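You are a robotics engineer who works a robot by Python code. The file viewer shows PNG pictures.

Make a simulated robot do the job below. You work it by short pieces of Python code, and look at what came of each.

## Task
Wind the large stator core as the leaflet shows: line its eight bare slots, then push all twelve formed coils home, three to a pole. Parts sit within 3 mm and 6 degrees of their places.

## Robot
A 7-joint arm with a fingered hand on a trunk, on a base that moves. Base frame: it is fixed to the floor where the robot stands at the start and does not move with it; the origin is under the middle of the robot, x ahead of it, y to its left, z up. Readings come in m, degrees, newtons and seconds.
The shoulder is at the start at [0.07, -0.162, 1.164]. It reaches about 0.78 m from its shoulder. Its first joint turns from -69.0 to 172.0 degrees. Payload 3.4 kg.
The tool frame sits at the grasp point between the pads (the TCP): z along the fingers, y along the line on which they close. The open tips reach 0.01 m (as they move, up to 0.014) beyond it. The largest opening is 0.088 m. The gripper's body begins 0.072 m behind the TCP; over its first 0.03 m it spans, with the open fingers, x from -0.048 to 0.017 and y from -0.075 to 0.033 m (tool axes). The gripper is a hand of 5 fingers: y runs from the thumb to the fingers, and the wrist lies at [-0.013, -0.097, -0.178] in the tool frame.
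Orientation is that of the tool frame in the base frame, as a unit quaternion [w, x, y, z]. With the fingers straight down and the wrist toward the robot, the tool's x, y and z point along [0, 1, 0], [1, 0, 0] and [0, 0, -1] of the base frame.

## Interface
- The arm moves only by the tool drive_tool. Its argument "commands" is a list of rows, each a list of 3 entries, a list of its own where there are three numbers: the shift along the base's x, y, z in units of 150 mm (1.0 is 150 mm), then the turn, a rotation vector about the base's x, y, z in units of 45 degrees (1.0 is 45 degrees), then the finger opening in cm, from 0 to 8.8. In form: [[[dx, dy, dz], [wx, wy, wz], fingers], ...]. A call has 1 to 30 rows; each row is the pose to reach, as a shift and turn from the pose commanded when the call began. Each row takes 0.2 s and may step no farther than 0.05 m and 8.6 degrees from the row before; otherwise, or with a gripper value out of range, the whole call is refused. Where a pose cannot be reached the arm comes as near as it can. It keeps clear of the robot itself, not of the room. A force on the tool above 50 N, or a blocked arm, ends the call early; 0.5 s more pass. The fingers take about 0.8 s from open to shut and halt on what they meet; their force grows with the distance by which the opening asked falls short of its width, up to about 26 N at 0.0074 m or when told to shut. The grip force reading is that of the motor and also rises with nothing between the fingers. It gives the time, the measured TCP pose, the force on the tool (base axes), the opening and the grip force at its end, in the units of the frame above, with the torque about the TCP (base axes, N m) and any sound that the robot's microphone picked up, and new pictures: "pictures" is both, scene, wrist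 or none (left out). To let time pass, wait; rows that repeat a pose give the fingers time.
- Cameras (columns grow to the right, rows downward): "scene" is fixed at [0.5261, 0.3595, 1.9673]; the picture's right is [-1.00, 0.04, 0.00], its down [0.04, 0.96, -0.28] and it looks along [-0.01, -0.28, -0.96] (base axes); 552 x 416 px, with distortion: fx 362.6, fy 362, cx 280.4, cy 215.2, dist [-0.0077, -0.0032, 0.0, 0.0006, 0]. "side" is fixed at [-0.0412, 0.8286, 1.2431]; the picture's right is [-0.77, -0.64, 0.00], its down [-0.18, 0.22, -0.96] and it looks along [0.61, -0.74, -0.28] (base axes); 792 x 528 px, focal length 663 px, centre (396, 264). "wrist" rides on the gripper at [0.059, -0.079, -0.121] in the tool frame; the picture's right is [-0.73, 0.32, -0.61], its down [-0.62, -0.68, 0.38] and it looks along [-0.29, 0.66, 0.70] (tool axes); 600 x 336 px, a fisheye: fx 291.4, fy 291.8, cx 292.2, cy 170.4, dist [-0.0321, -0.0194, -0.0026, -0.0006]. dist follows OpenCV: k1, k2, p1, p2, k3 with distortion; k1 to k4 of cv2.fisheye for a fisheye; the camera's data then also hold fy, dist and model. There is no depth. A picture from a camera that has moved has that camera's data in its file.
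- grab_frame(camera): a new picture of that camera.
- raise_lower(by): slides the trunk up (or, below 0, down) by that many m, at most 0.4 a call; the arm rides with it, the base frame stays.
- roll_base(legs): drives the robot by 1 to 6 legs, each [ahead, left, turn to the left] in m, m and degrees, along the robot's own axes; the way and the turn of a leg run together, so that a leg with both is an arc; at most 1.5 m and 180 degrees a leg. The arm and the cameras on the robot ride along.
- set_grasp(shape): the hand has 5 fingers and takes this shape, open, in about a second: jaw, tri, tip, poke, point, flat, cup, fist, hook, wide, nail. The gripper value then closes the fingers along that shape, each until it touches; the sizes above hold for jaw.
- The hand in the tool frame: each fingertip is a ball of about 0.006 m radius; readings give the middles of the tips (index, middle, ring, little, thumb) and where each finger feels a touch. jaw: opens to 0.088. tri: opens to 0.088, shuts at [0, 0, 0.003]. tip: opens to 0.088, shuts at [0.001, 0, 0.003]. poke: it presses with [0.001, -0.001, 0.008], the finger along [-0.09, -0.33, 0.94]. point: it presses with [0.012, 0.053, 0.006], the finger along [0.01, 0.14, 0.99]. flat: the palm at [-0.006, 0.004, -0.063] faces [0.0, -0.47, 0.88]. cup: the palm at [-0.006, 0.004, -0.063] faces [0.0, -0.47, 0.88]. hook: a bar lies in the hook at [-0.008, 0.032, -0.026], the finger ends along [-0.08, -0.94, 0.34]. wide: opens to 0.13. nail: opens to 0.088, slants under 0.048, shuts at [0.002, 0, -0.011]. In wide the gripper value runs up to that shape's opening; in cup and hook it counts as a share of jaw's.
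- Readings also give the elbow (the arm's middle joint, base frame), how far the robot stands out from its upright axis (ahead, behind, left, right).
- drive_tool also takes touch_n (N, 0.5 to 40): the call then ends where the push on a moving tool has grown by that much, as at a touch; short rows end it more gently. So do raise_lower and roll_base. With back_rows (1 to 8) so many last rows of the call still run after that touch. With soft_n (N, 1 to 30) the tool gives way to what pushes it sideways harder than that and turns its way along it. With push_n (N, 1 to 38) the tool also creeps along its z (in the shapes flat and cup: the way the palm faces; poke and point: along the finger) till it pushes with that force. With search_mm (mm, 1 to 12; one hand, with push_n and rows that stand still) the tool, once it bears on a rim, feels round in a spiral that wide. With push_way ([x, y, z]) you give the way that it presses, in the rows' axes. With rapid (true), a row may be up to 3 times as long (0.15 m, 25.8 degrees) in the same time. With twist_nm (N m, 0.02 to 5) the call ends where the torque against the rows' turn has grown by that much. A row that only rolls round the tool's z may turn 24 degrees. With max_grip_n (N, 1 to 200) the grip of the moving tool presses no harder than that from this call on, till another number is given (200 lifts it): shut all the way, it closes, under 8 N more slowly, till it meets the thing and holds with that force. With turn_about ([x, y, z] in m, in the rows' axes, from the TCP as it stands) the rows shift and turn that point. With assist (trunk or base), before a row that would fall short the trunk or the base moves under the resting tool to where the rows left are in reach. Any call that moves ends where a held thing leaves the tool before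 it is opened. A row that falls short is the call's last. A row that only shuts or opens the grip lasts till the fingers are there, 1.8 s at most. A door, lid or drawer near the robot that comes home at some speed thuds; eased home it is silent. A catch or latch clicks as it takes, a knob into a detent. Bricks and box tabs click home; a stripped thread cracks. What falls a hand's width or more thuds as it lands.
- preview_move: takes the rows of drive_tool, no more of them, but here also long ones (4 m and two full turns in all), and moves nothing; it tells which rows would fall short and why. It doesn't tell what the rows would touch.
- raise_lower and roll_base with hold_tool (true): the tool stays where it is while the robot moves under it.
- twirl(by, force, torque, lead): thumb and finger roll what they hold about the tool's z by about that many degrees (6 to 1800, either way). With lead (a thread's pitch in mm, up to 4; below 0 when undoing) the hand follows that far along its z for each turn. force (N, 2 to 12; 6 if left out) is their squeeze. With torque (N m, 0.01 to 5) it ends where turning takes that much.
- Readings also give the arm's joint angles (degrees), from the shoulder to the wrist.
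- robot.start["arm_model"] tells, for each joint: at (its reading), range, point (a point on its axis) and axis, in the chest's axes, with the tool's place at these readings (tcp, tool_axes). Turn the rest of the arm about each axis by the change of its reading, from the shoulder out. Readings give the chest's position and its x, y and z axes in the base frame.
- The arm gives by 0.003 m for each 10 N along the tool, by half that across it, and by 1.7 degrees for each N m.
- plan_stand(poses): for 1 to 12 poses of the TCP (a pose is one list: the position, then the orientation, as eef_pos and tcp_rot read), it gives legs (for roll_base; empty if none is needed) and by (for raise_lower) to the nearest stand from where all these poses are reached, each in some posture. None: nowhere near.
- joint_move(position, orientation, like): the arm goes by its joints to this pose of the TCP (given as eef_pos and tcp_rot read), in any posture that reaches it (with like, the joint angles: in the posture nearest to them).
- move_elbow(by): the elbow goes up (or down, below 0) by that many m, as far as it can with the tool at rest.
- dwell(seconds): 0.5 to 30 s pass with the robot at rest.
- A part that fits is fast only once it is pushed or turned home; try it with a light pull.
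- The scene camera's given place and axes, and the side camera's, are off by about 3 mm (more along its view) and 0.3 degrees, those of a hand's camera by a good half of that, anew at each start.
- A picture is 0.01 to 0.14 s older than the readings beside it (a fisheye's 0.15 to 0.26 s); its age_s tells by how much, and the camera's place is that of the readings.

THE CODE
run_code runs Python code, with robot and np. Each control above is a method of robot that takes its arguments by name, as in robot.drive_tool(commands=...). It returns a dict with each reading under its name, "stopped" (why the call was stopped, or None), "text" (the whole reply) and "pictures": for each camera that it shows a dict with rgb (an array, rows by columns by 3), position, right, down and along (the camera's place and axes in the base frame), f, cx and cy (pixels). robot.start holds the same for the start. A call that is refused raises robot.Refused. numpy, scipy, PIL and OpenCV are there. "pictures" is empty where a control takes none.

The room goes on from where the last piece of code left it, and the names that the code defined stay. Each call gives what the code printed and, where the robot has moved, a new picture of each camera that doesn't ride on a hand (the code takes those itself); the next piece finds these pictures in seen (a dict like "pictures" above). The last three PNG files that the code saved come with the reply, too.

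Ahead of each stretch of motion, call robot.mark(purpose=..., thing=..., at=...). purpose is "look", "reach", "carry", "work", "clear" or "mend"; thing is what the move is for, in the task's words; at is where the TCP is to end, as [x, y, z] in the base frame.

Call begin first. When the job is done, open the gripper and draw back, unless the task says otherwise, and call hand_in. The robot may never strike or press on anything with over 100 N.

Request:
begin()

```text
The code runs in /workdir/runs/start0.
time_s: 0.0
eef_pos: [0.3943, 0.0242, 1.0955]
tcp_rot: [-0.001, 0.708, 0.707, 0.0]
wrist_force: [0.4, -0.5, 0.0]
wrist_torque: [0.0, -0.04, -0.01]
gripper_width: 0.0878
finger_force: 0.0
shape: jaw
fingertips: [[0.0053, 0.0493, 0.002], [-0.0096, 0.051, 0.0028], [-0.0234, 0.0501, -0.0005], [-0.0363, 0.0477, -0.0162], [-0.0001, -0.0503, 0.0009]]
joint angles: [132.7, 18.7, -107.0, 127.5, 84.9, -74.7, 108.8]
elbow: [0.2978, -0.234, 1.3629]
trunk travel left (down, up): [-0.65, 0.29]
robot x, y, heading: [0.0005, -0.0014, 0.1]
stands out: [0.459, 0.261, 0.261, 0.303]
chest position: [0.0007, -0.0007, 1.1638]
chest axes: [[1.0, 0.0, -0.0006], [0.0, 1.0, 0.001], [0.0006, -0.001, 1.0]]
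at 0 s; pictures: scene, side
```

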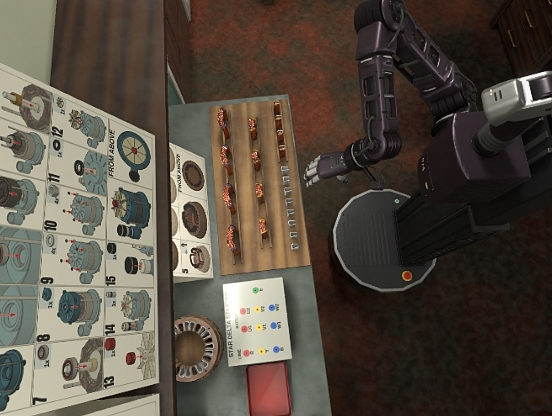

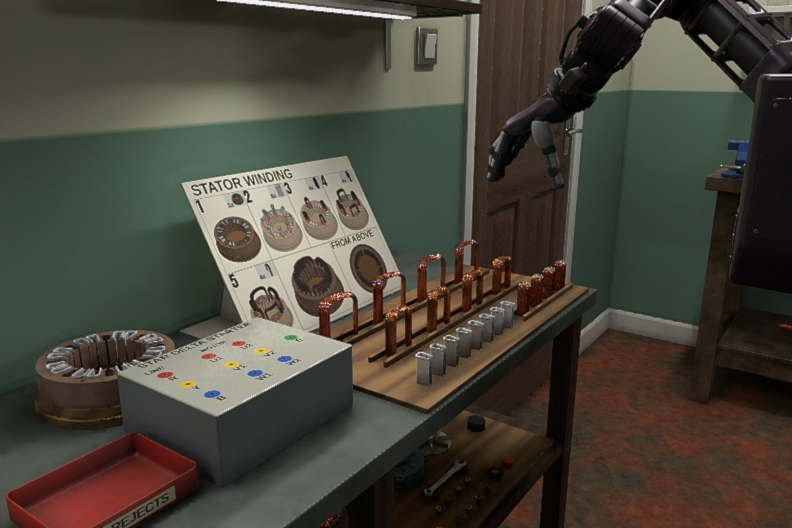

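```python
import numpy as np, cv2, json
from PIL import Image
print(robot.start.keys())
for k,v in robot.start.items():
    if k!='pictures': print(k, v)
for k,v in robot.start['pictures'].items():
    print(k,{a:b for a,b in v.items() if a!='rgb'})
def save(a,name,crop=None,s=1):
    im=Image.fromarray(a)
    if crop: im=im.crop(crop)
    if s!=1: im=im.resize((int(im.width*s),int(im.height*s)),Image.LANCZOS)
    im.save(name)
w=robot.grab_frame(camera='wrist')
print(w.keys())
W=w['pictures']['wrist']
print({a:b for a,b in W.items() if a!='rgb'})
save(W['rgb'],'w.png',s=2)
save(robot.start['pictures']['side']['rgb'],'a.png',(170,140,420,350),5)
save(robot.start['pictures']['scene']['rgb'],'b.png',(150,80,330,400),4)
```

```text
dict_keys(['stopped', 'text', 'time_s', 'eef_pos', 'tcp_rot', 'wrist_force', 'wrist_torque', 'gripper_width', 'finger_force', 'shape', 'fingertips', 'joint angles', 'elbow', 'trunk travel left (down, up)', 'robot x, y, heading', 'stands out', 'chest position', 'chest axes', 'pictures', 'arm_model'])
stopped None
text time_s: 0.0
eef_pos: [0.3943, 0.0242, 1.0955]
tcp_rot: [-0.001, 0.708, 0.707, 0.0]
wrist_force: [0.4, -0.5, 0.0]
wrist_torque: [0.0, -0.04, -0.01]
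gripper_width: 0.0878
finger_force: 0.0
shape: jaw
fingertips: [[0.0053, 0.0493, 0.002], [-0.0096, 0.051, 0.0028], [-0.0234, 0.0501, -0.0005], [-0.0363, 0.0477, -0.0162], [-0.0001, -0.0503, 0.0009]]
joint angles: [132.7, 18.7, -107.0, 127.5, 84.9, -74.7, 108.8]
elbow: [0.2978, -0.234, 1.3629]
trunk travel left (down, up): [-0.65, 0.29]
robot x, y, heading: [0.0005, -0.0014, 0.1]
stands out: [0.459, 0.261, 0.261, 0.303]
chest position: [0.0007, -0.0007, 1.1638]
chest axes: [[1.0, 0.0, -0.0006], [0.0, 1.0, 0.001], [0.0006, -0.001, 1.0]]
time_s 0.0
eef_pos [0.3943, 0.0242, 1.0955]
tcp_rot [-0.001, 0.708, 0.707, 0.0]
wrist_force [0.4, -0.5, 0.0]
wrist_torque [0.0, -0.04, -0.01]
gripper_width 0.0878
finger_force 0.0
shape jaw
fingertips [[0.0053, 0.0493, 0.002], [-0.0096, 0.051, 0.0028], [-0.0234, 0.0501, -0.0005], [-0.0363, 0.0477, -0.0162], [-0.0001, -0.0503, 0.0009]]
joint angles [132.7, 18.7, -107.0, 127.5, 84.9, -74.7, 108.8]
elbow [0.2978, -0.234, 1.3629]
trunk travel left (down, up) [-0.65, 0.29]
robot x, y, heading [0.0005, -0.0014, 0.1]
stands out [0.459, 0.261, 0.261, 0.303]
chest position [0.0007, -0.0007, 1.1638]
chest axes [[1.0, 0.0, -0.0006], [0.0, 1.0, 0.001], [0.0006, -0.001, 1.0]]
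arm_model {'at': [132.72, 18.7, -107.03, 127.48, 84.95, -74.65, 108.76], 'range': [[-66.0, 170.0], [-23.0, 147.0], [-147.0, 147.0], [2.0, 144.0], [-164.0, 164.0], [-81.0, 81.0], [-172.0, 172.0]], 'point': [[0.0693, -0.094, 0.0001], [0.0693, -0.1605, 0.0002], [0.1338, -0.1902, 0.0598], [0.2963, -0.2336, 0.1987], [0.3121, -0.1488, 0.1799], [0.2967, 0.0134, 0.1093], [0.3299, 0.0134, 0.0655]], 'axis': [[0.0, -1.0, 0.001], [0.6788, -0.0007, -0.7343], [0.6955, -0.3201, 0.6433], [-0.5801, 0.2781, 0.7656], [-0.0868, 0.9135, -0.3976], [0.7557, 0.3204, 0.5712], [0.603, -0.0002, -0.7977]], 'slides': [False, False, False, False, False, False, False], 'tcp': [0.3939, 0.026, -0.0683], 'tool_axes': [[0.0012, 1.0, 0.0007], [1.0, -0.0012, 0.0015], [0.0015, 0.0007, -1.0]]}
scene {'position': array([0.5261, 0.3595, 1.9673]), 'right': array([-0.9993,  0.0386,  0.    ]), 'down': array([ 0.0371,  0.9602, -0.2768]), 'along': array([-0.0107, -0.2766, -0.9609]), 'f': 362.6, 'cx': 280.4, 'cy': 215.2, 'fy': 362.0, 'dist': array([-0.0077, -0.0032,  0.    ,  0.0006,  0.    ]), 'model': 'radial', 'age_s': 0.074}
wrist {'position': array([0.3167, 0.0812, 1.2172]), 'right': array([ 0.3221, -0.728 ,  0.6052]), 'down': array([-0.6814, -0.6221, -0.3856]), 'along': array([ 0.6572, -0.2881, -0.6965]), 'f': 291.4, 'cx': 292.2, 'cy': 170.4, 'fy': 291.8, 'dist': array([-0.0321, -0.0194, -0.0026, -0.0006]), 'model': 'fisheye', 'age_s': 0.217}
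side {'position': array([-0.0412,  0.8286,  1.2431]), 'right': array([-0.7693, -0.6389,  0.    ]), 'down': array([-0.1805,  0.2174, -0.9592]), 'along': array([ 0.6128, -0.738 , -0.2826]), 'f': 662.9, 'cx': 396.0, 'cy': 264.0, 'age_s': 0.076}
dict_keys(['stopped', 'text', 'taken', 'pictures'])
{'position': array([0.3167, 0.0812, 1.2172]), 'right': array([ 0.3221, -0.728 ,  0.6052]), 'down': array([-0.6814, -0.6221, -0.3856]), 'along': array([ 0.6572, -0.2881, -0.6965]), 'f': 291.4, 'cx': 292.2, 'cy': 170.4, 'fy': 291.8, 'dist': array([-0.0321, -0.0194, -0.0026, -0.0006]), 'model': 'fisheye', 'age_s': 0.217}
at 0 s; pictures: w.png, a.png, b.png
```

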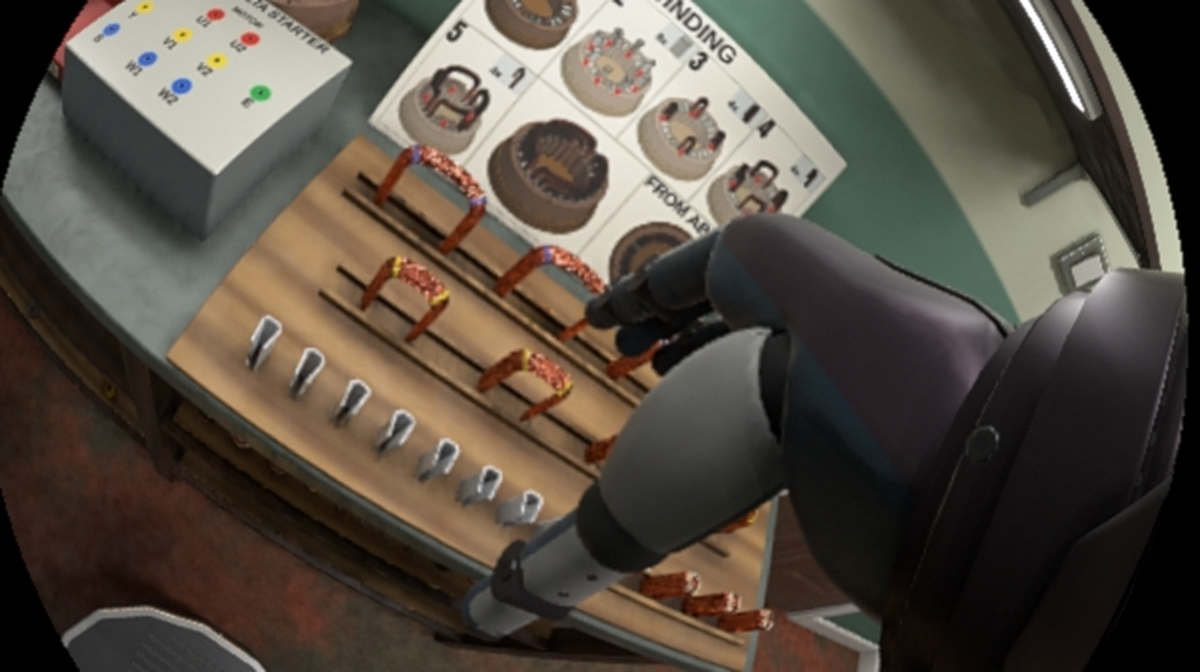

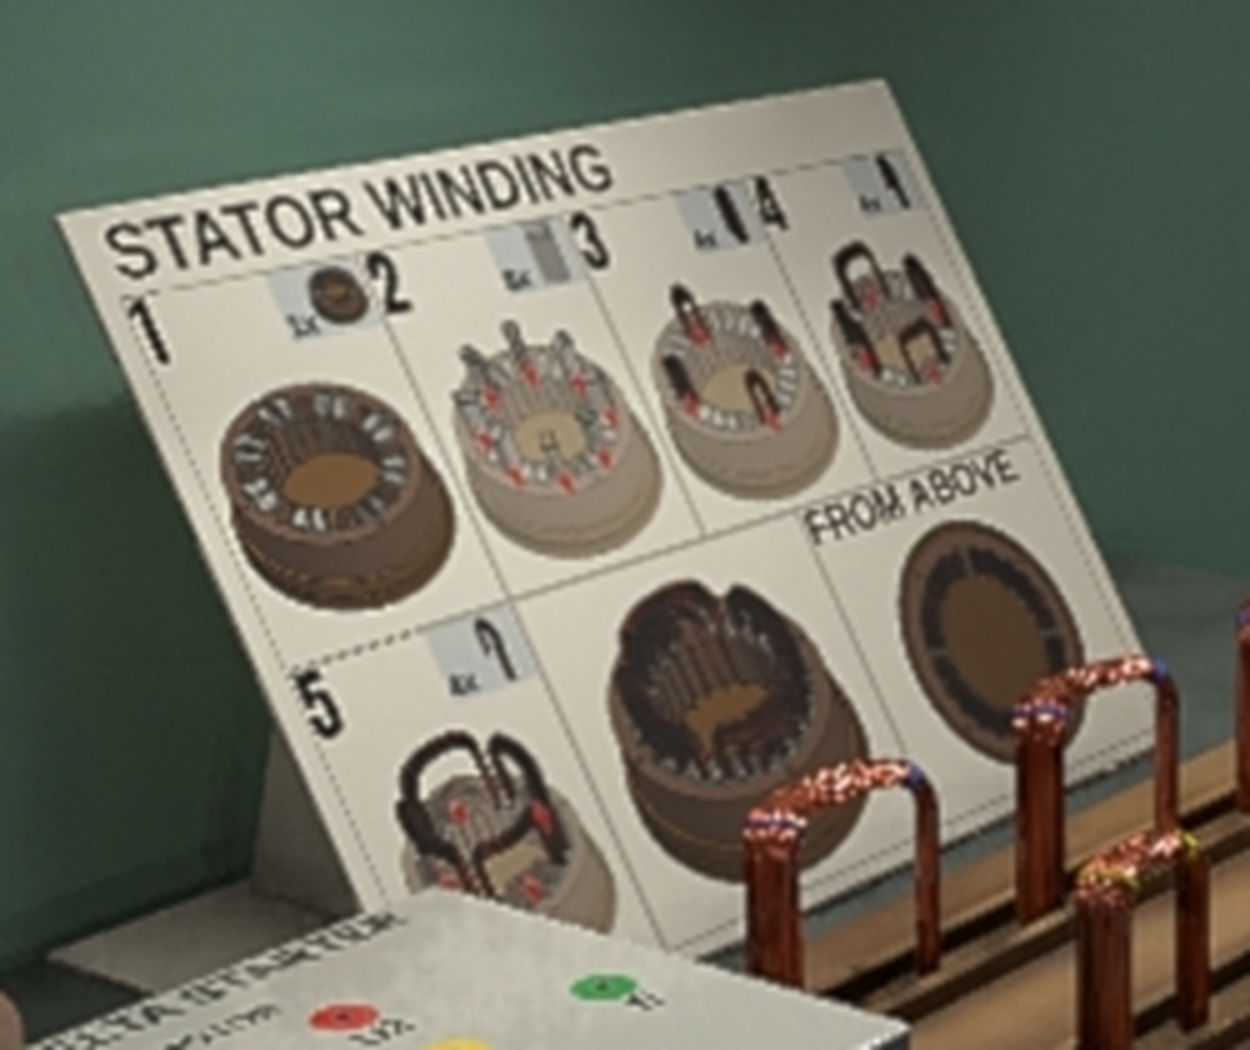

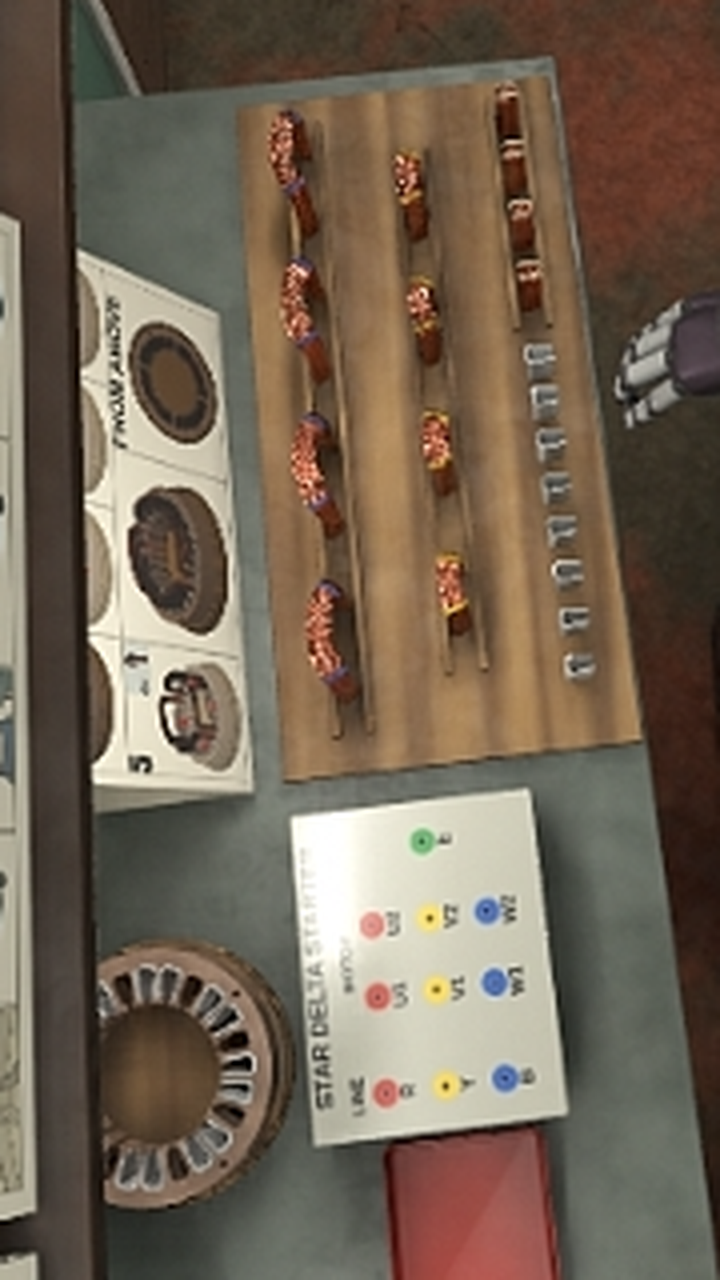

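```python
from scipy.spatial.transform import Rotation as Rot
from scipy.optimize import least_squares
S0=robot.start['pictures']['scene']; D0=robot.start['pictures']['side']; W0=W
def camR(c): return np.array([c['right'],c['down'],c['along']],float)
def proj(c,P):
    P=np.atleast_2d(np.array(P,float)); q=(P-c['position'])@camR(c).T
    x=q[:,0]/q[:,2]; y=q[:,1]/q[:,2]
    m=c.get('model')
    if m=='fisheye':
        r=np.hypot(q[:,0],q[:,1]); th=np.arctan2(r,q[:,2]); k=c['dist']
        td=th*(1+k[0]*th**2+k[1]*th**4+k[2]*th**6+k[3]*th**8)
        x=td*q[:,0]/np.maximum(r,1e-12); y=td*q[:,1]/np.maximum(r,1e-12)
    elif m=='radial':
        k1,k2,p1,p2,k3=c['dist']; r2=x*x+y*y; f=1+k1*r2+k2*r2**2+k3*r2**3
        x,y=x*f+2*p1*x*y+p2*(r2+2*x*x), y*f+p1*(r2+2*y*y)+2*p2*x*y
    return np.c_[c['f']*x+c['cx'],c.get('fy',c['f'])*y+c['cy']]
def ray(c,uv):
    uv=np.atleast_2d(np.array(uv,float))
    x=(uv[:,0]-c['cx'])/c['f']; y=(uv[:,1]-c['cy'])/c.get('fy',c['f']); m=c.get('model')
    if m=='fisheye':
        td=np.hypot(x,y); th=td.copy(); k=c['dist']
        for i in range(30): th=td/(1+k[0]*th**2+k[1]*th**4+k[2]*th**6+k[3]*th**8)
        d=np.c_[np.sin(th)*x/np.maximum(td,1e-12),np.sin(th)*y/np.maximum(td,1e-12),np.cos(th)]
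    else:
        if m=='radial':
            k1,k2,p1,p2,k3=c['dist']; x0,y0=x.copy(),y.copy()
            for i in range(20):
                r2=x*x+y*y; f=1+k1*r2+k2*r2**2+k3*r2**3
                x,y=(x0-2*p1*x*y-p2*(r2+2*x*x))/f,(y0-p1*(r2+2*y*y)-2*p2*x*y)/f
        d=np.c_[x,y,np.ones_like(x)]
    d=d@camR(c); return d/np.linalg.norm(d,axis=1)[:,None]
def onz(c,uv,z):
    d=ray(c,uv); t=(z-c['position'][2])/d[:,2]; return c['position']+d*t[:,None]
def tri(*obs):
    A=np.zeros((3,3)); b=np.zeros(3)
    for c,uv in obs:
        d=ray(c,uv)[0]; M=np.eye(3)-np.outer(d,d); A+=M; b+=M@c['position']
    p=np.linalg.solve(A,b)
    return p,[np.round(proj(c,p)[0]-uv,1) for c,uv in obs]
def zoom(c,name,crop,s,grid=10,pts=None,gam=1.0):
    a=c['rgb'] if isinstance(c,dict) else c
    x0,y0,x1,y1=crop
    M=np.array([[s,0,-s*(x0-0.5)-0.5],[0,s,-s*(y0-0.5)-0.5]],float)
    a=(255*(a/255.)**gam).astype(np.uint8)
    im=cv2.warpAffine(a,M,(int((x1-x0)*s),int((y1-y0)*s)),flags=cv2.INTER_CUBIC)
    T=lambda u,v:(int(round(s*(u-x0+0.5)-0.5)),int(round(s*(v-y0+0.5)-0.5)))
    if grid:
        for u in range((x0//grid+1)*grid,x1,grid):
            p=T(u,y0); cv2.line(im,(p[0],0),(p[0],8),(255,255,0),1); cv2.putText(im,str(u),(p[0]-12,20),0,0.38,(255,255,0),1)
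        for v in range((y0//grid+1)*grid,y1,grid):
            p=T(x0,v); cv2.line(im,(0,p[1]),(8,p[1]),(255,255,0),1); cv2.putText(im,str(v),(10,p[1]+4),0,0.38,(255,255,0),1)
    if pts is not None:
        for u,v in pts: cv2.circle(im,T(u,v),2,(0,255,0),-1)
    Image.fromarray(im).save(name); return im
np.set_printoptions(precision=4,suppress=True,linewidth=160)
zoom(D0,'a.png',(25,315,185,440),7,gam=0.8)
zoom(S0,'b.png',(160,305,240,390),12,gam=0.8)
zoom(D0,'c.png',(305,225,605,420),4.5,gam=0.8)
```

```text
at 0 s; pictures: a.png, b.png, c.png
```

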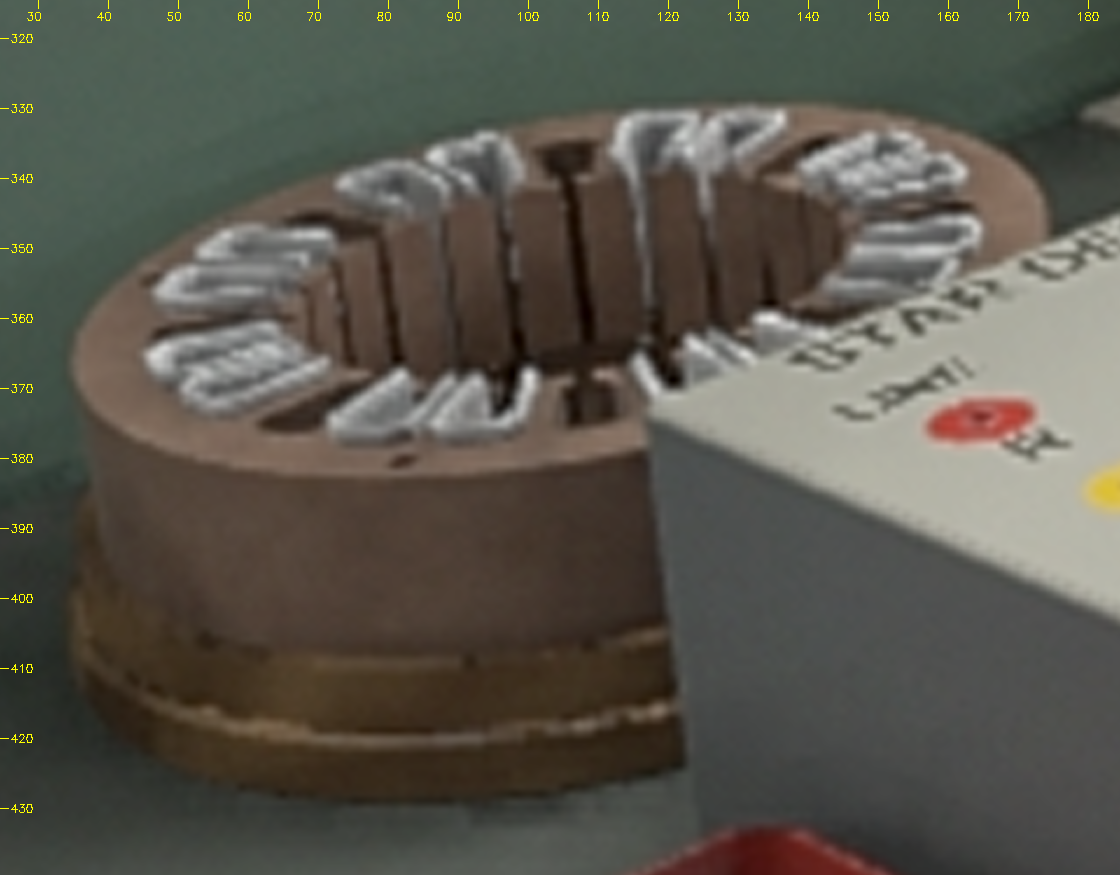

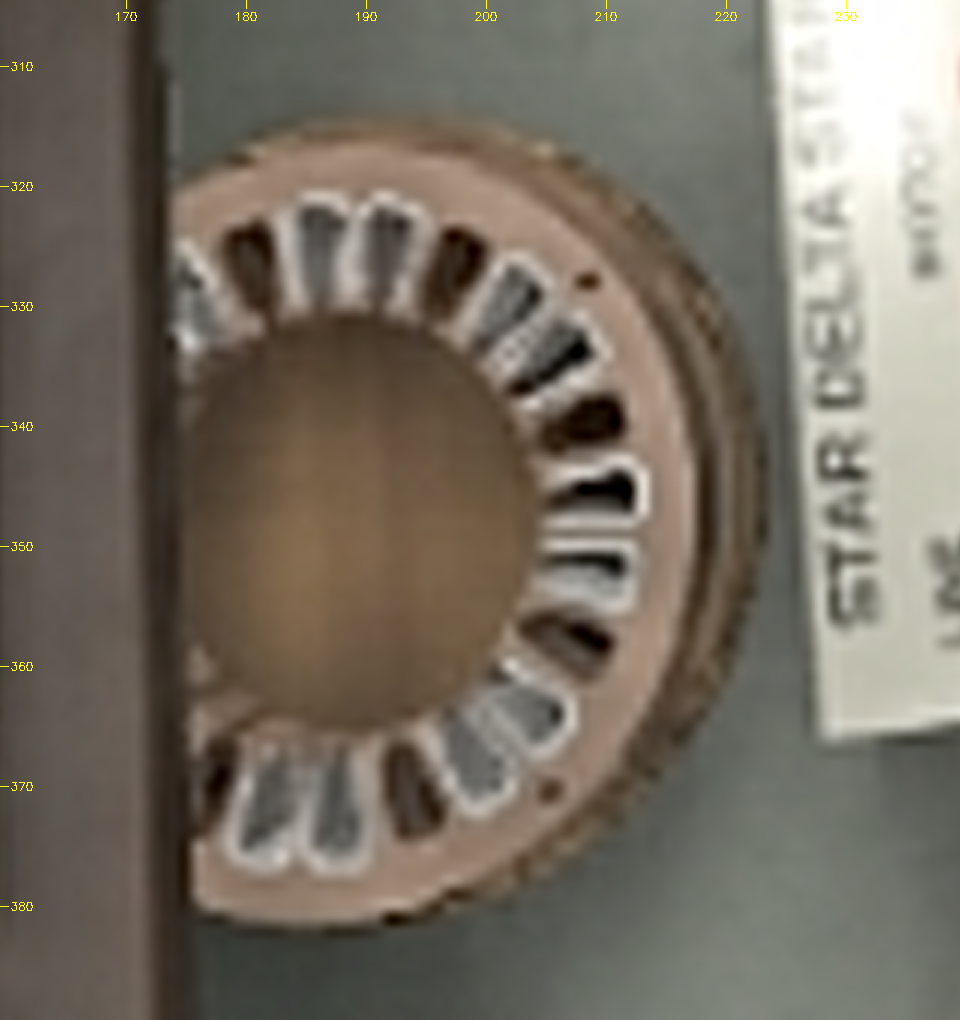

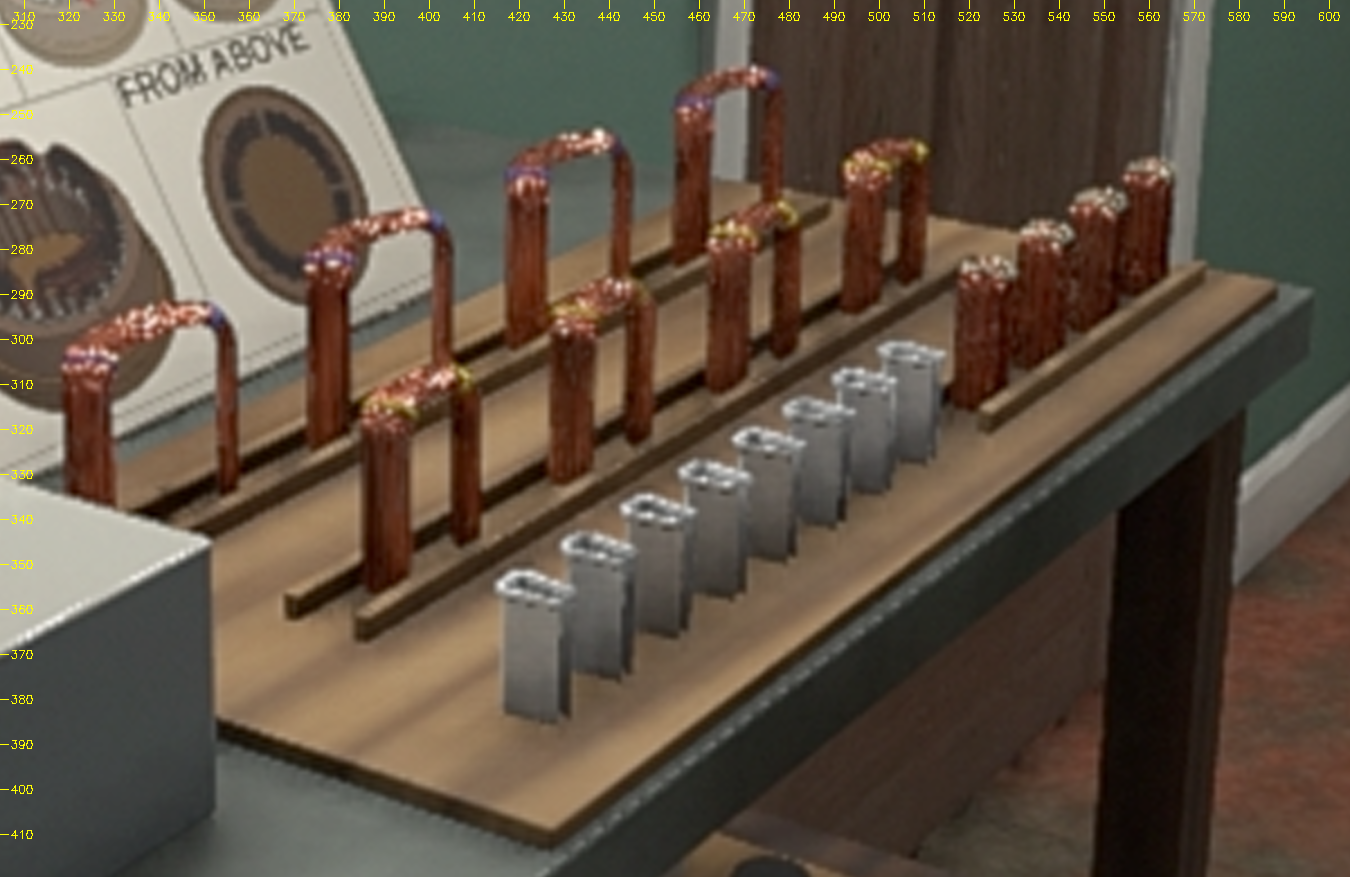

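```python
def grab(cam,n=1):
    fs=[robot.grab_frame(camera=cam)['pictures'][cam] for i in range(n)]
    c=dict(fs[-1]); c['f32']=np.mean([f['rgb'].astype(np.float32) for f in fs],0); c['rgb']=np.clip(c['f32']+.5,0,255).astype(np.uint8)
    return c
S0=grab('scene',8); D0=grab('side',8); W0=grab('wrist',8)
print('dot1',tri((S0,(205.3,370.5)),(D0,(82,380.3))))
print('box corner',tri((S0,(228,366)),(D0,(117.3,373))))
print('box corner',tri((S0,(282.5,277)),(D0,(351,344.5))))
print('board corner',tri((S0,(310,265)),(D0,(427.5,409.5))))
print('board corner',tri((S0,(287.5,98.5)),(D0,(588,287.5))))
print('liner 1 top',tri((S0,(294.5,246)),(D0,(423.5,355))))
print('liner 8 top',tri((S0,(284.5,168.5)),(D0,(507,303))))
zoom(W0,'a.png',(180,0,430,150),6,grid=20,gam=0.8)
zoom(S0,'b.png',(170,140,220,285),9,gam=0.8)
zoom(W0,'c.png',(100,60,400,330),4.5,grid=20,gam=0.8)
```

```text
dot1 (array([0.7451, 0.4939, 0.8665]), [array([-0.8,  1.4]), array([3.7, 0. ])])
box corner (array([0.6773, 0.481 , 0.8927]), [array([-0.7,  1.3]), array([ 3.3, -0. ])])
box corner (array([0.5178, 0.2426, 0.895 ]), [array([-0.8,  0.9]), array([ 2.8, -0.3])])
board corner (array([0.4267, 0.1973, 0.8122]), [array([-0.4,  0.4]), array([ 1.4, -0.2])])
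board corner (array([ 0.4739, -0.4108,  0.8166]), [array([-0.9,  0.7]), array([ 2.1, -0.6])])
liner 1 top (array([0.4753, 0.1429, 0.8575]), [array([-0.5,  0.5]), array([ 1.5, -0.2])])
liner 8 top (array([ 0.4956, -0.1188,  0.8581]), [array([-0.4,  0.4]), array([ 1.2, -0.3])])
at 0 s; pictures: a.png, b.png, c.png
```

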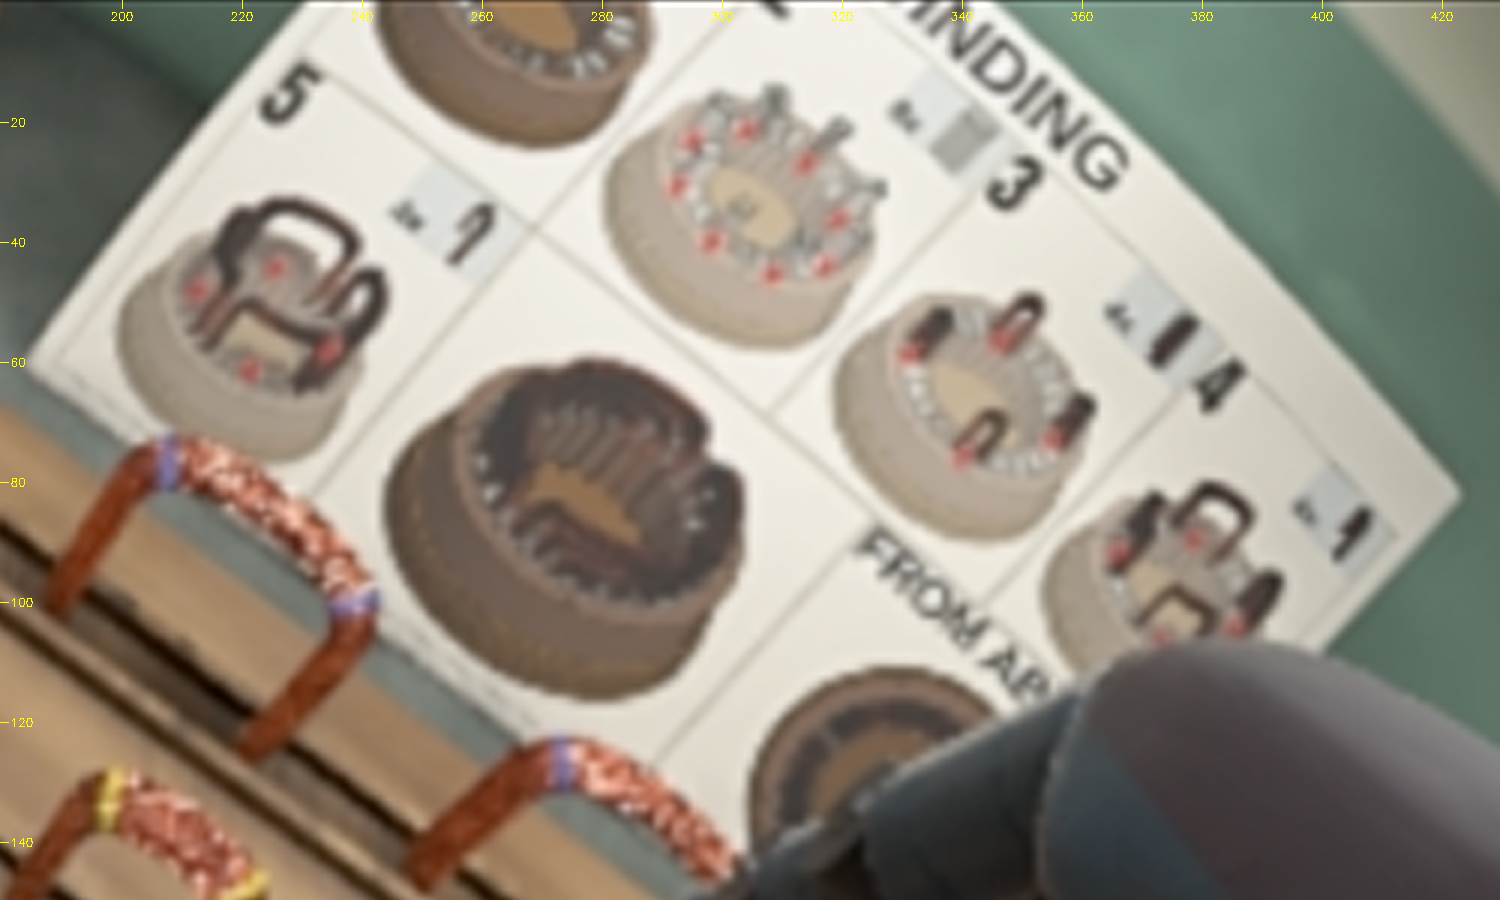

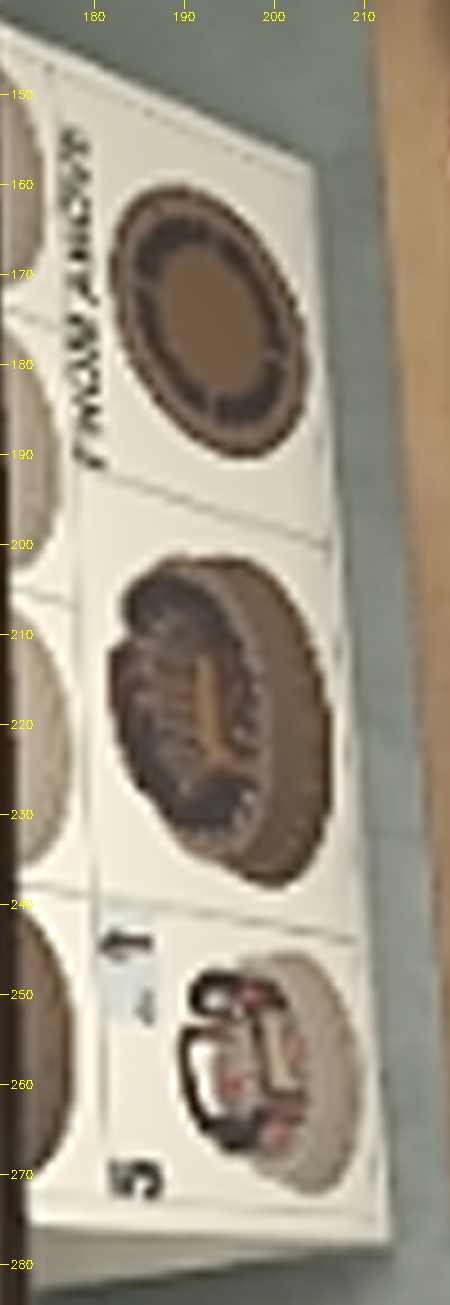

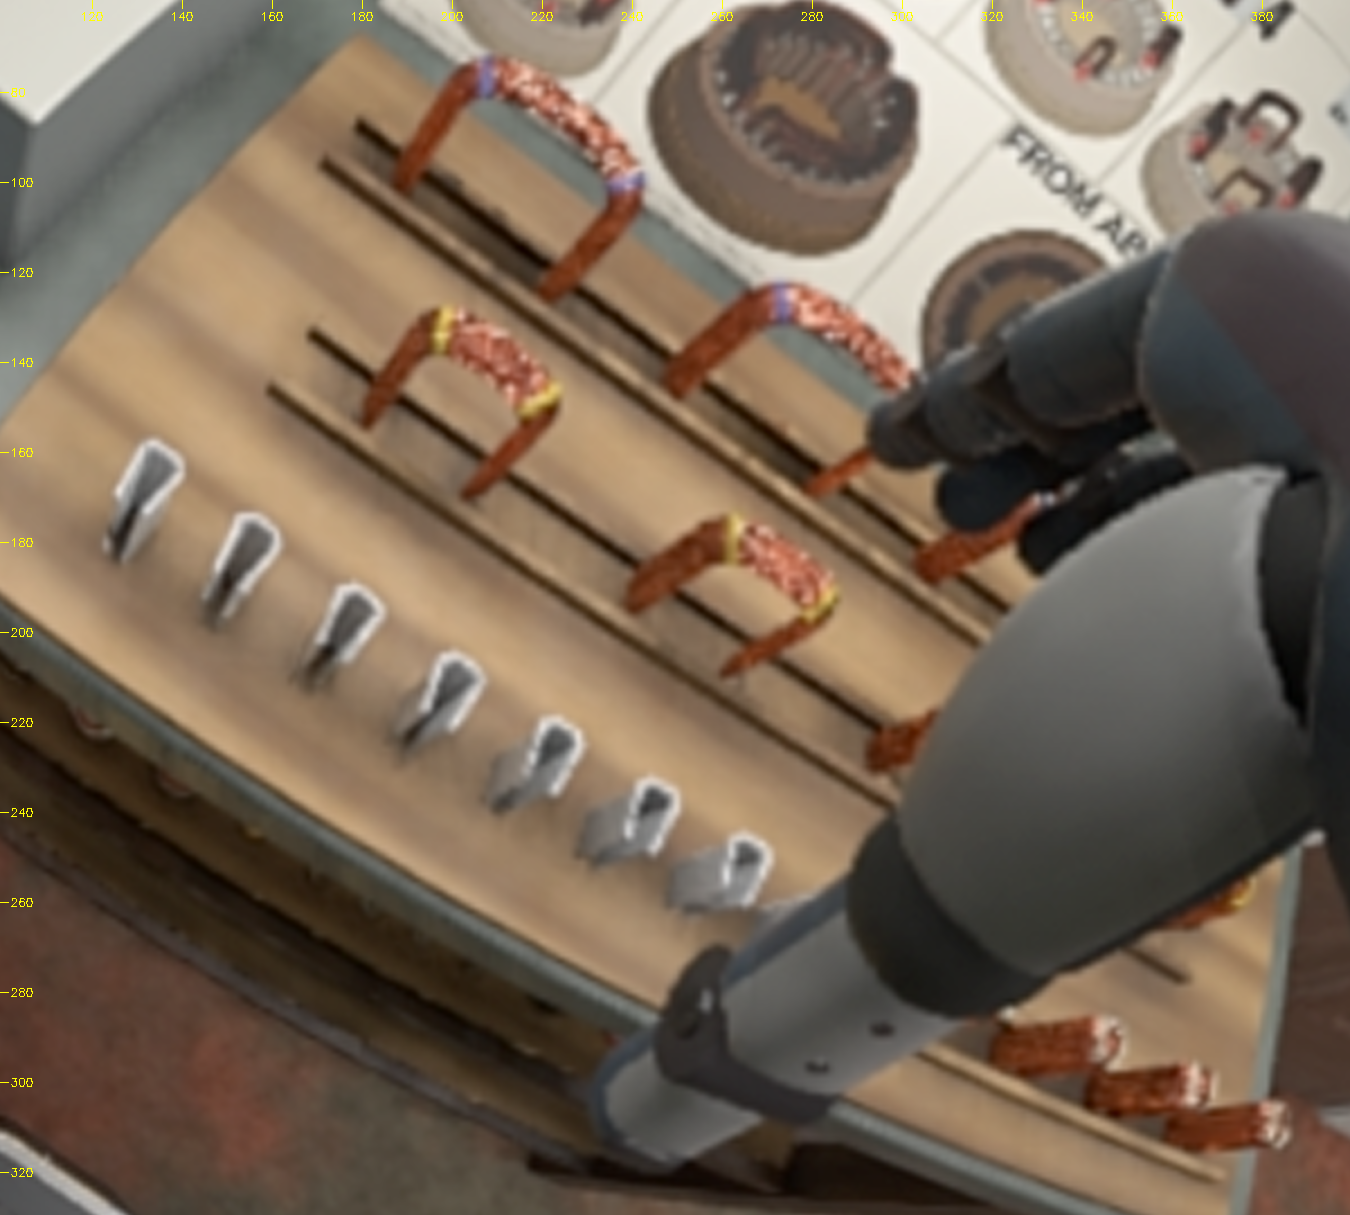

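```python
zoom(D0,'a.png',(200,0,520,110),4,grid=20,gam=0.6)
zoom(S0,'b.png',(0,0,552,416),2.4,grid=40,gam=0.7)
zoom(D0,'c.png',(0,0,792,528),1.8,grid=40,gam=0.6)
# shelf front edge plane
d1=ray(S0,(166,20))[0]; d2=ray(S0,(175,400))[0]; n=np.cross(d1,d2)
for uv in [(480,3),(480,13)]:
    d=ray(D0,uv)[0]; t=n@(S0['position']-D0['position'])/(n@d); print(D0['position']+t*d)
print('table edge',onz(S0,[(288.5,95),(311,265),(332,415)],0.808))
print('table back',onz(D0,[(10,385),(185,318),(420,255)],0.808))
print('stator c',onz(S0,[(186.3,349),(217.5,349),(188,316.5),(186,381.5)],0.8665))
```

```text
[ 0.7467 -0.3869  1.3708]
[ 0.7526 -0.3972  1.3527]
table edge [[ 0.4657 -0.4341  0.808 ]
 [ 0.4217  0.1956  0.808 ]
 [ 0.3882  0.6304  0.808 ]]
table back [[ 0.9359  0.5184  0.808 ]
 [ 0.9755  0.2051  0.808 ]
 [ 0.9069 -0.4046  0.808 ]]
stator c [[0.7984 0.4309 0.8665]
 [0.7091 0.4342 0.8665]
 [0.7962 0.3411 0.8665]
 [0.7966 0.5169 0.8665]]
at 0 s; pictures: a.png, b.png, c.png
```

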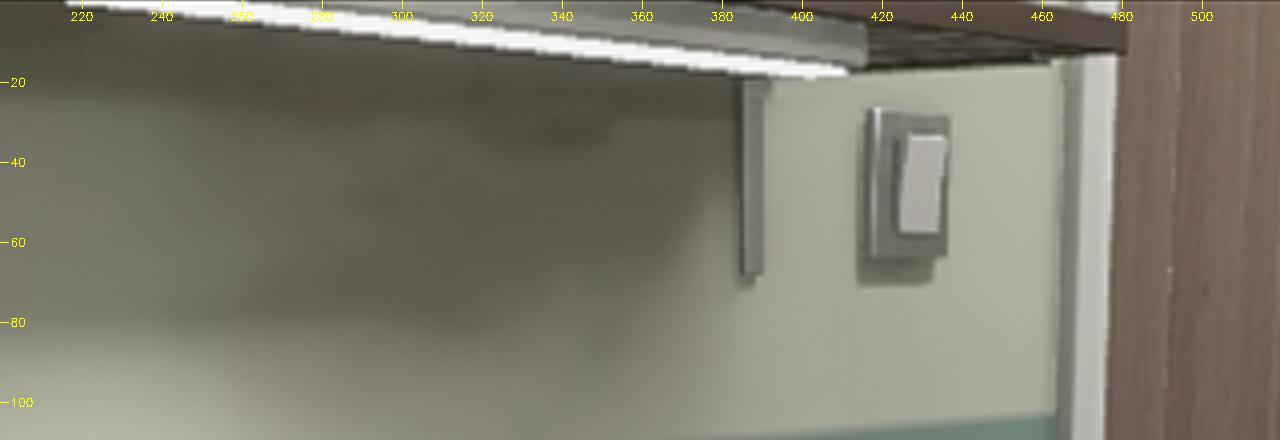

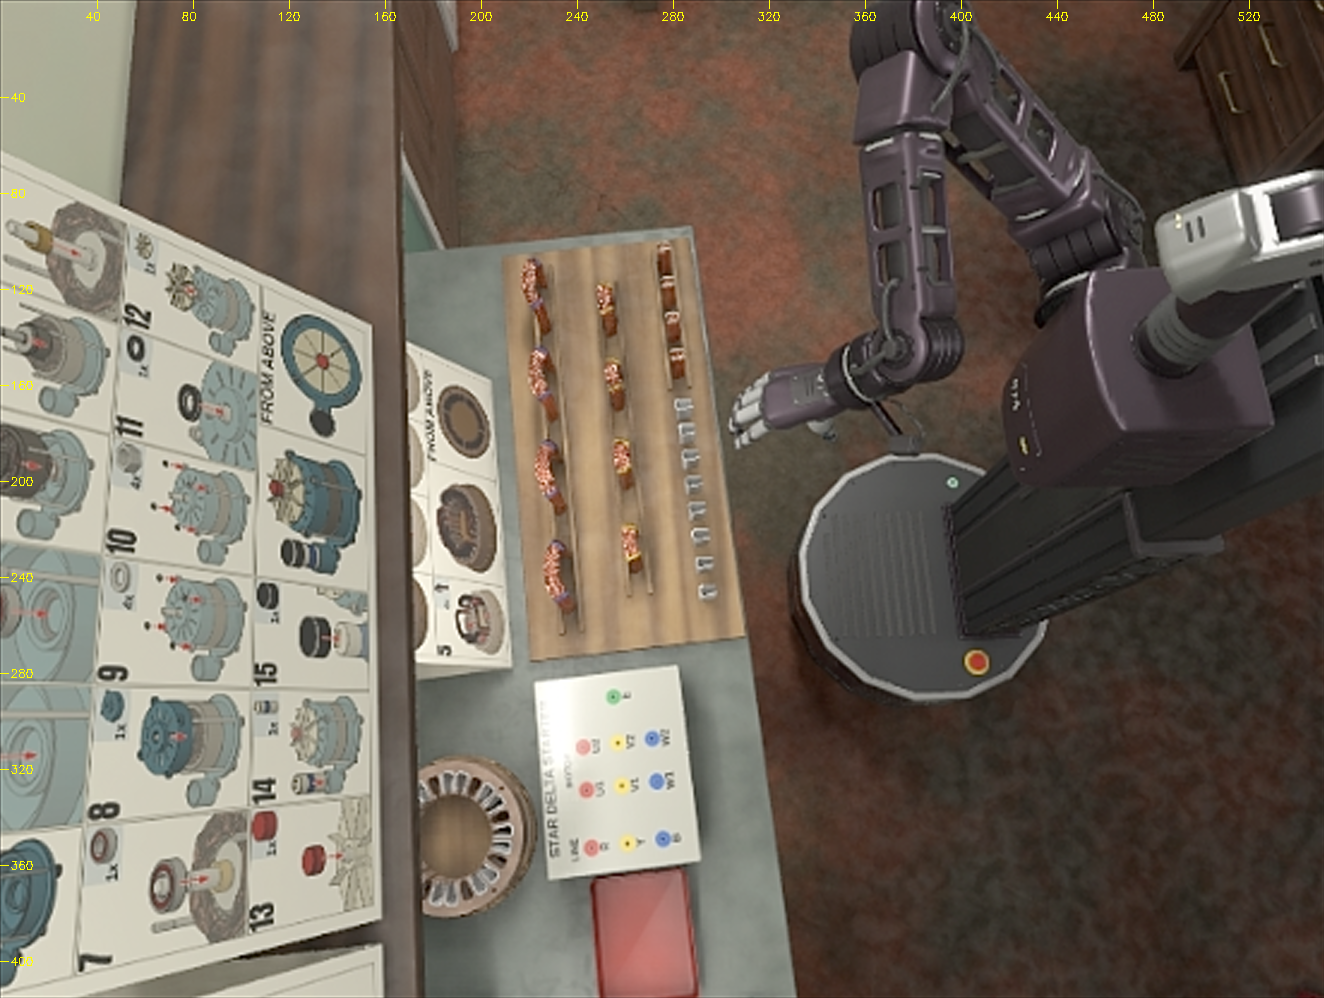

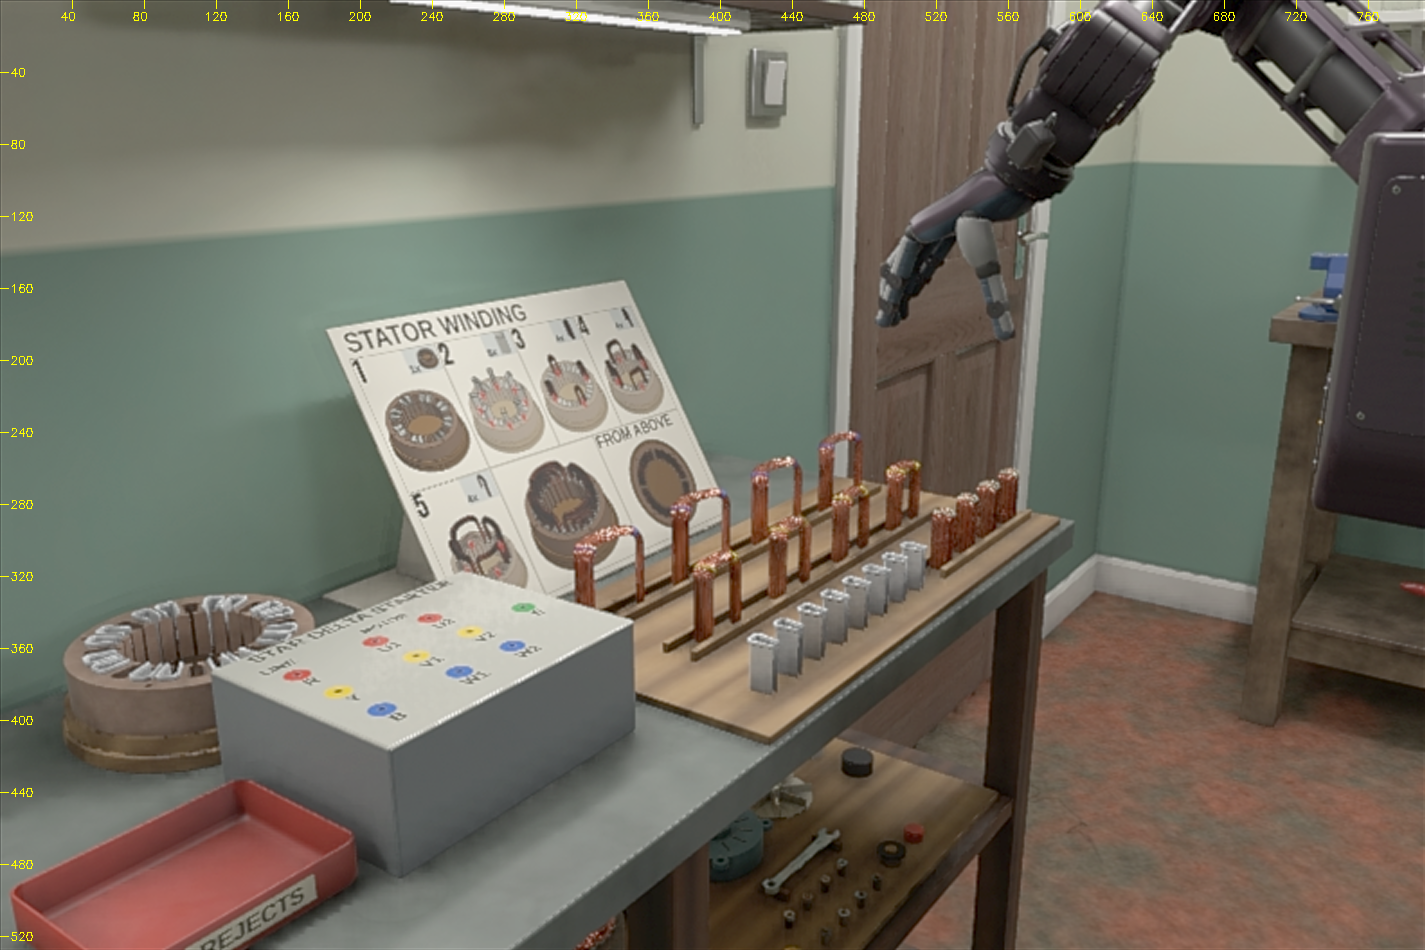

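```python
AM=robot.start['arm_model']
Q0=np.radians(AM['at']); PT=np.array(AM['point']); AX=np.array(AM['axis']); AX/=np.linalg.norm(AX,axis=1)[:,None]
RNG=np.radians(AM['range']); TCP0=np.array(AM['tcp']); RT0=np.array(AM['tool_axes']).T
def rod(a,t):
    K=np.array([[0,-a[2],a[1]],[a[2],0,-a[0]],[-a[1],a[0],0]]); return np.eye(3)+np.sin(t)*K+(1-np.cos(t))*K@K
def fk(q):
    R=np.eye(3); t=np.zeros(3); pts=[]; axs=[]
    for i in range(7):
        pts.append(R@PT[i]+t); axs.append(R@AX[i])
        Ri=rod(AX[i],q[i]-Q0[i]); t=t+R@(PT[i]-Ri@PT[i]); R=R@Ri
    return R@TCP0+t,R@RT0,np.array(pts),np.array(axs)
RD=np.array([[0,1,0],[1,0,0],[0,0,-1]],float).T
def Rz(d): return Rot.from_euler('z',d,degrees=True).as_matrix()
def Ryaw(d): return Rz(d)@RD
def ik(p,R,q,it=60,marg=np.radians(3)):
    q=q.copy(); lo=RNG[:,0]+marg; hi=RNG[:,1]-marg
    for k in range(it):
        P,Rc,pts,axs=fk(q); e=np.r_[p-P,0.2*Rot.from_matrix(R@Rc.T).as_rotvec()]
        if np.linalg.norm(e)<2e-4: break
        J=np.vstack([np.cross(axs,P-pts).T,0.2*axs.T]); w=np.ones(7)
        for _ in range(3):
            Jw=J*w; dq=w*(Jw.T@np.linalg.solve(Jw@Jw.T+1e-4*np.eye(6),e))
            bad=((q<=lo+1e-6)&(dq<0))|((q>=hi-1e-6)&(dq>0))
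            if not bad.any(): break
            w[bad]=0
        m=np.abs(dq).max(); dq*=min(1,0.35/max(m,1e-9)); q=np.clip(q+dq,lo,hi)
    return q,np.linalg.norm(e)
def tochest(p,R,st):
    Rb=Rz(st[2]); return Rb.T@(np.array(p)-[st[0],st[1],st[3]]),Rb.T@R
def sweep(p,st,y0=30):
    q=Q0.copy(); out={}
    best=None
    for ys in (y0,0,60,-30,90):
        pc,Rc=tochest(p,Ryaw(ys),st); q,e=ik(pc,Rc,Q0,150)
        if e<5e-4: best=ys;break
    if best is None: return None
    lim=[]
    for s in (-1,1):
        qq=q.copy(); y=best
        while abs(y-best)<300:
            pc,Rc=tochest(p,Ryaw(y+s*5),st); q2,e=ik(pc,Rc,qq)
            if e>5e-4: break
            y+=s*5; qq=q2
        lim.append(y)
    return lim
import time
t=time.time()
for st in [(0.12,0.3,0,1.164),(0.12,0.3,30,1.164),(0.12,0.3,30,1.08),(0.12,0.3,60,1.1),(0.13,0.2,45,1.1),(0.12,0.4,30,1.1),(0.12,0.3,45,1.25)]:
    print(st,[sweep(p,st) for p in [(0.86,0.43,0.90),(0.73,0.43,0.90),(0.475,0.143,0.85),(0.495,-0.12,0.85),(0.51,-0.36,0.86),(0.69,-0.32,0.88)]])
print(time.time()-t)
```

```text
(0.12, 0.3, 0, 1.164) [None, [-25, 75], [25, 270], [-70, 110], [-125, 0], None]
(0.12, 0.3, 30, 1.164) [[-20, 45], [-55, 120], [50, 170], [-200, 130], [-125, -20], None]
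(0.12, 0.3, 30, 1.08) [[-25, 50], [-45, 120], [70, 245], [-200, 95], None, None]
(0.12, 0.3, 60, 1.1) [[-45, 85], [10, 130], [40, 230], None, None, None]
(0.13, 0.2, 45, 1.1) [[-20, 60], [-35, 125], None, [-35, 280], None, [-120, 5]]
(0.12, 0.4, 30, 1.1) [[-55, 65], [-50, 120], [25, 235], [-180, 55], None, None]
(0.12, 0.3, 45, 1.25) [[-35, 55], [-70, 130], [0, 150], [-55, 55], None, None]
10.704977035522461
at 0 s; pictures: none, as the robot has not moved
```

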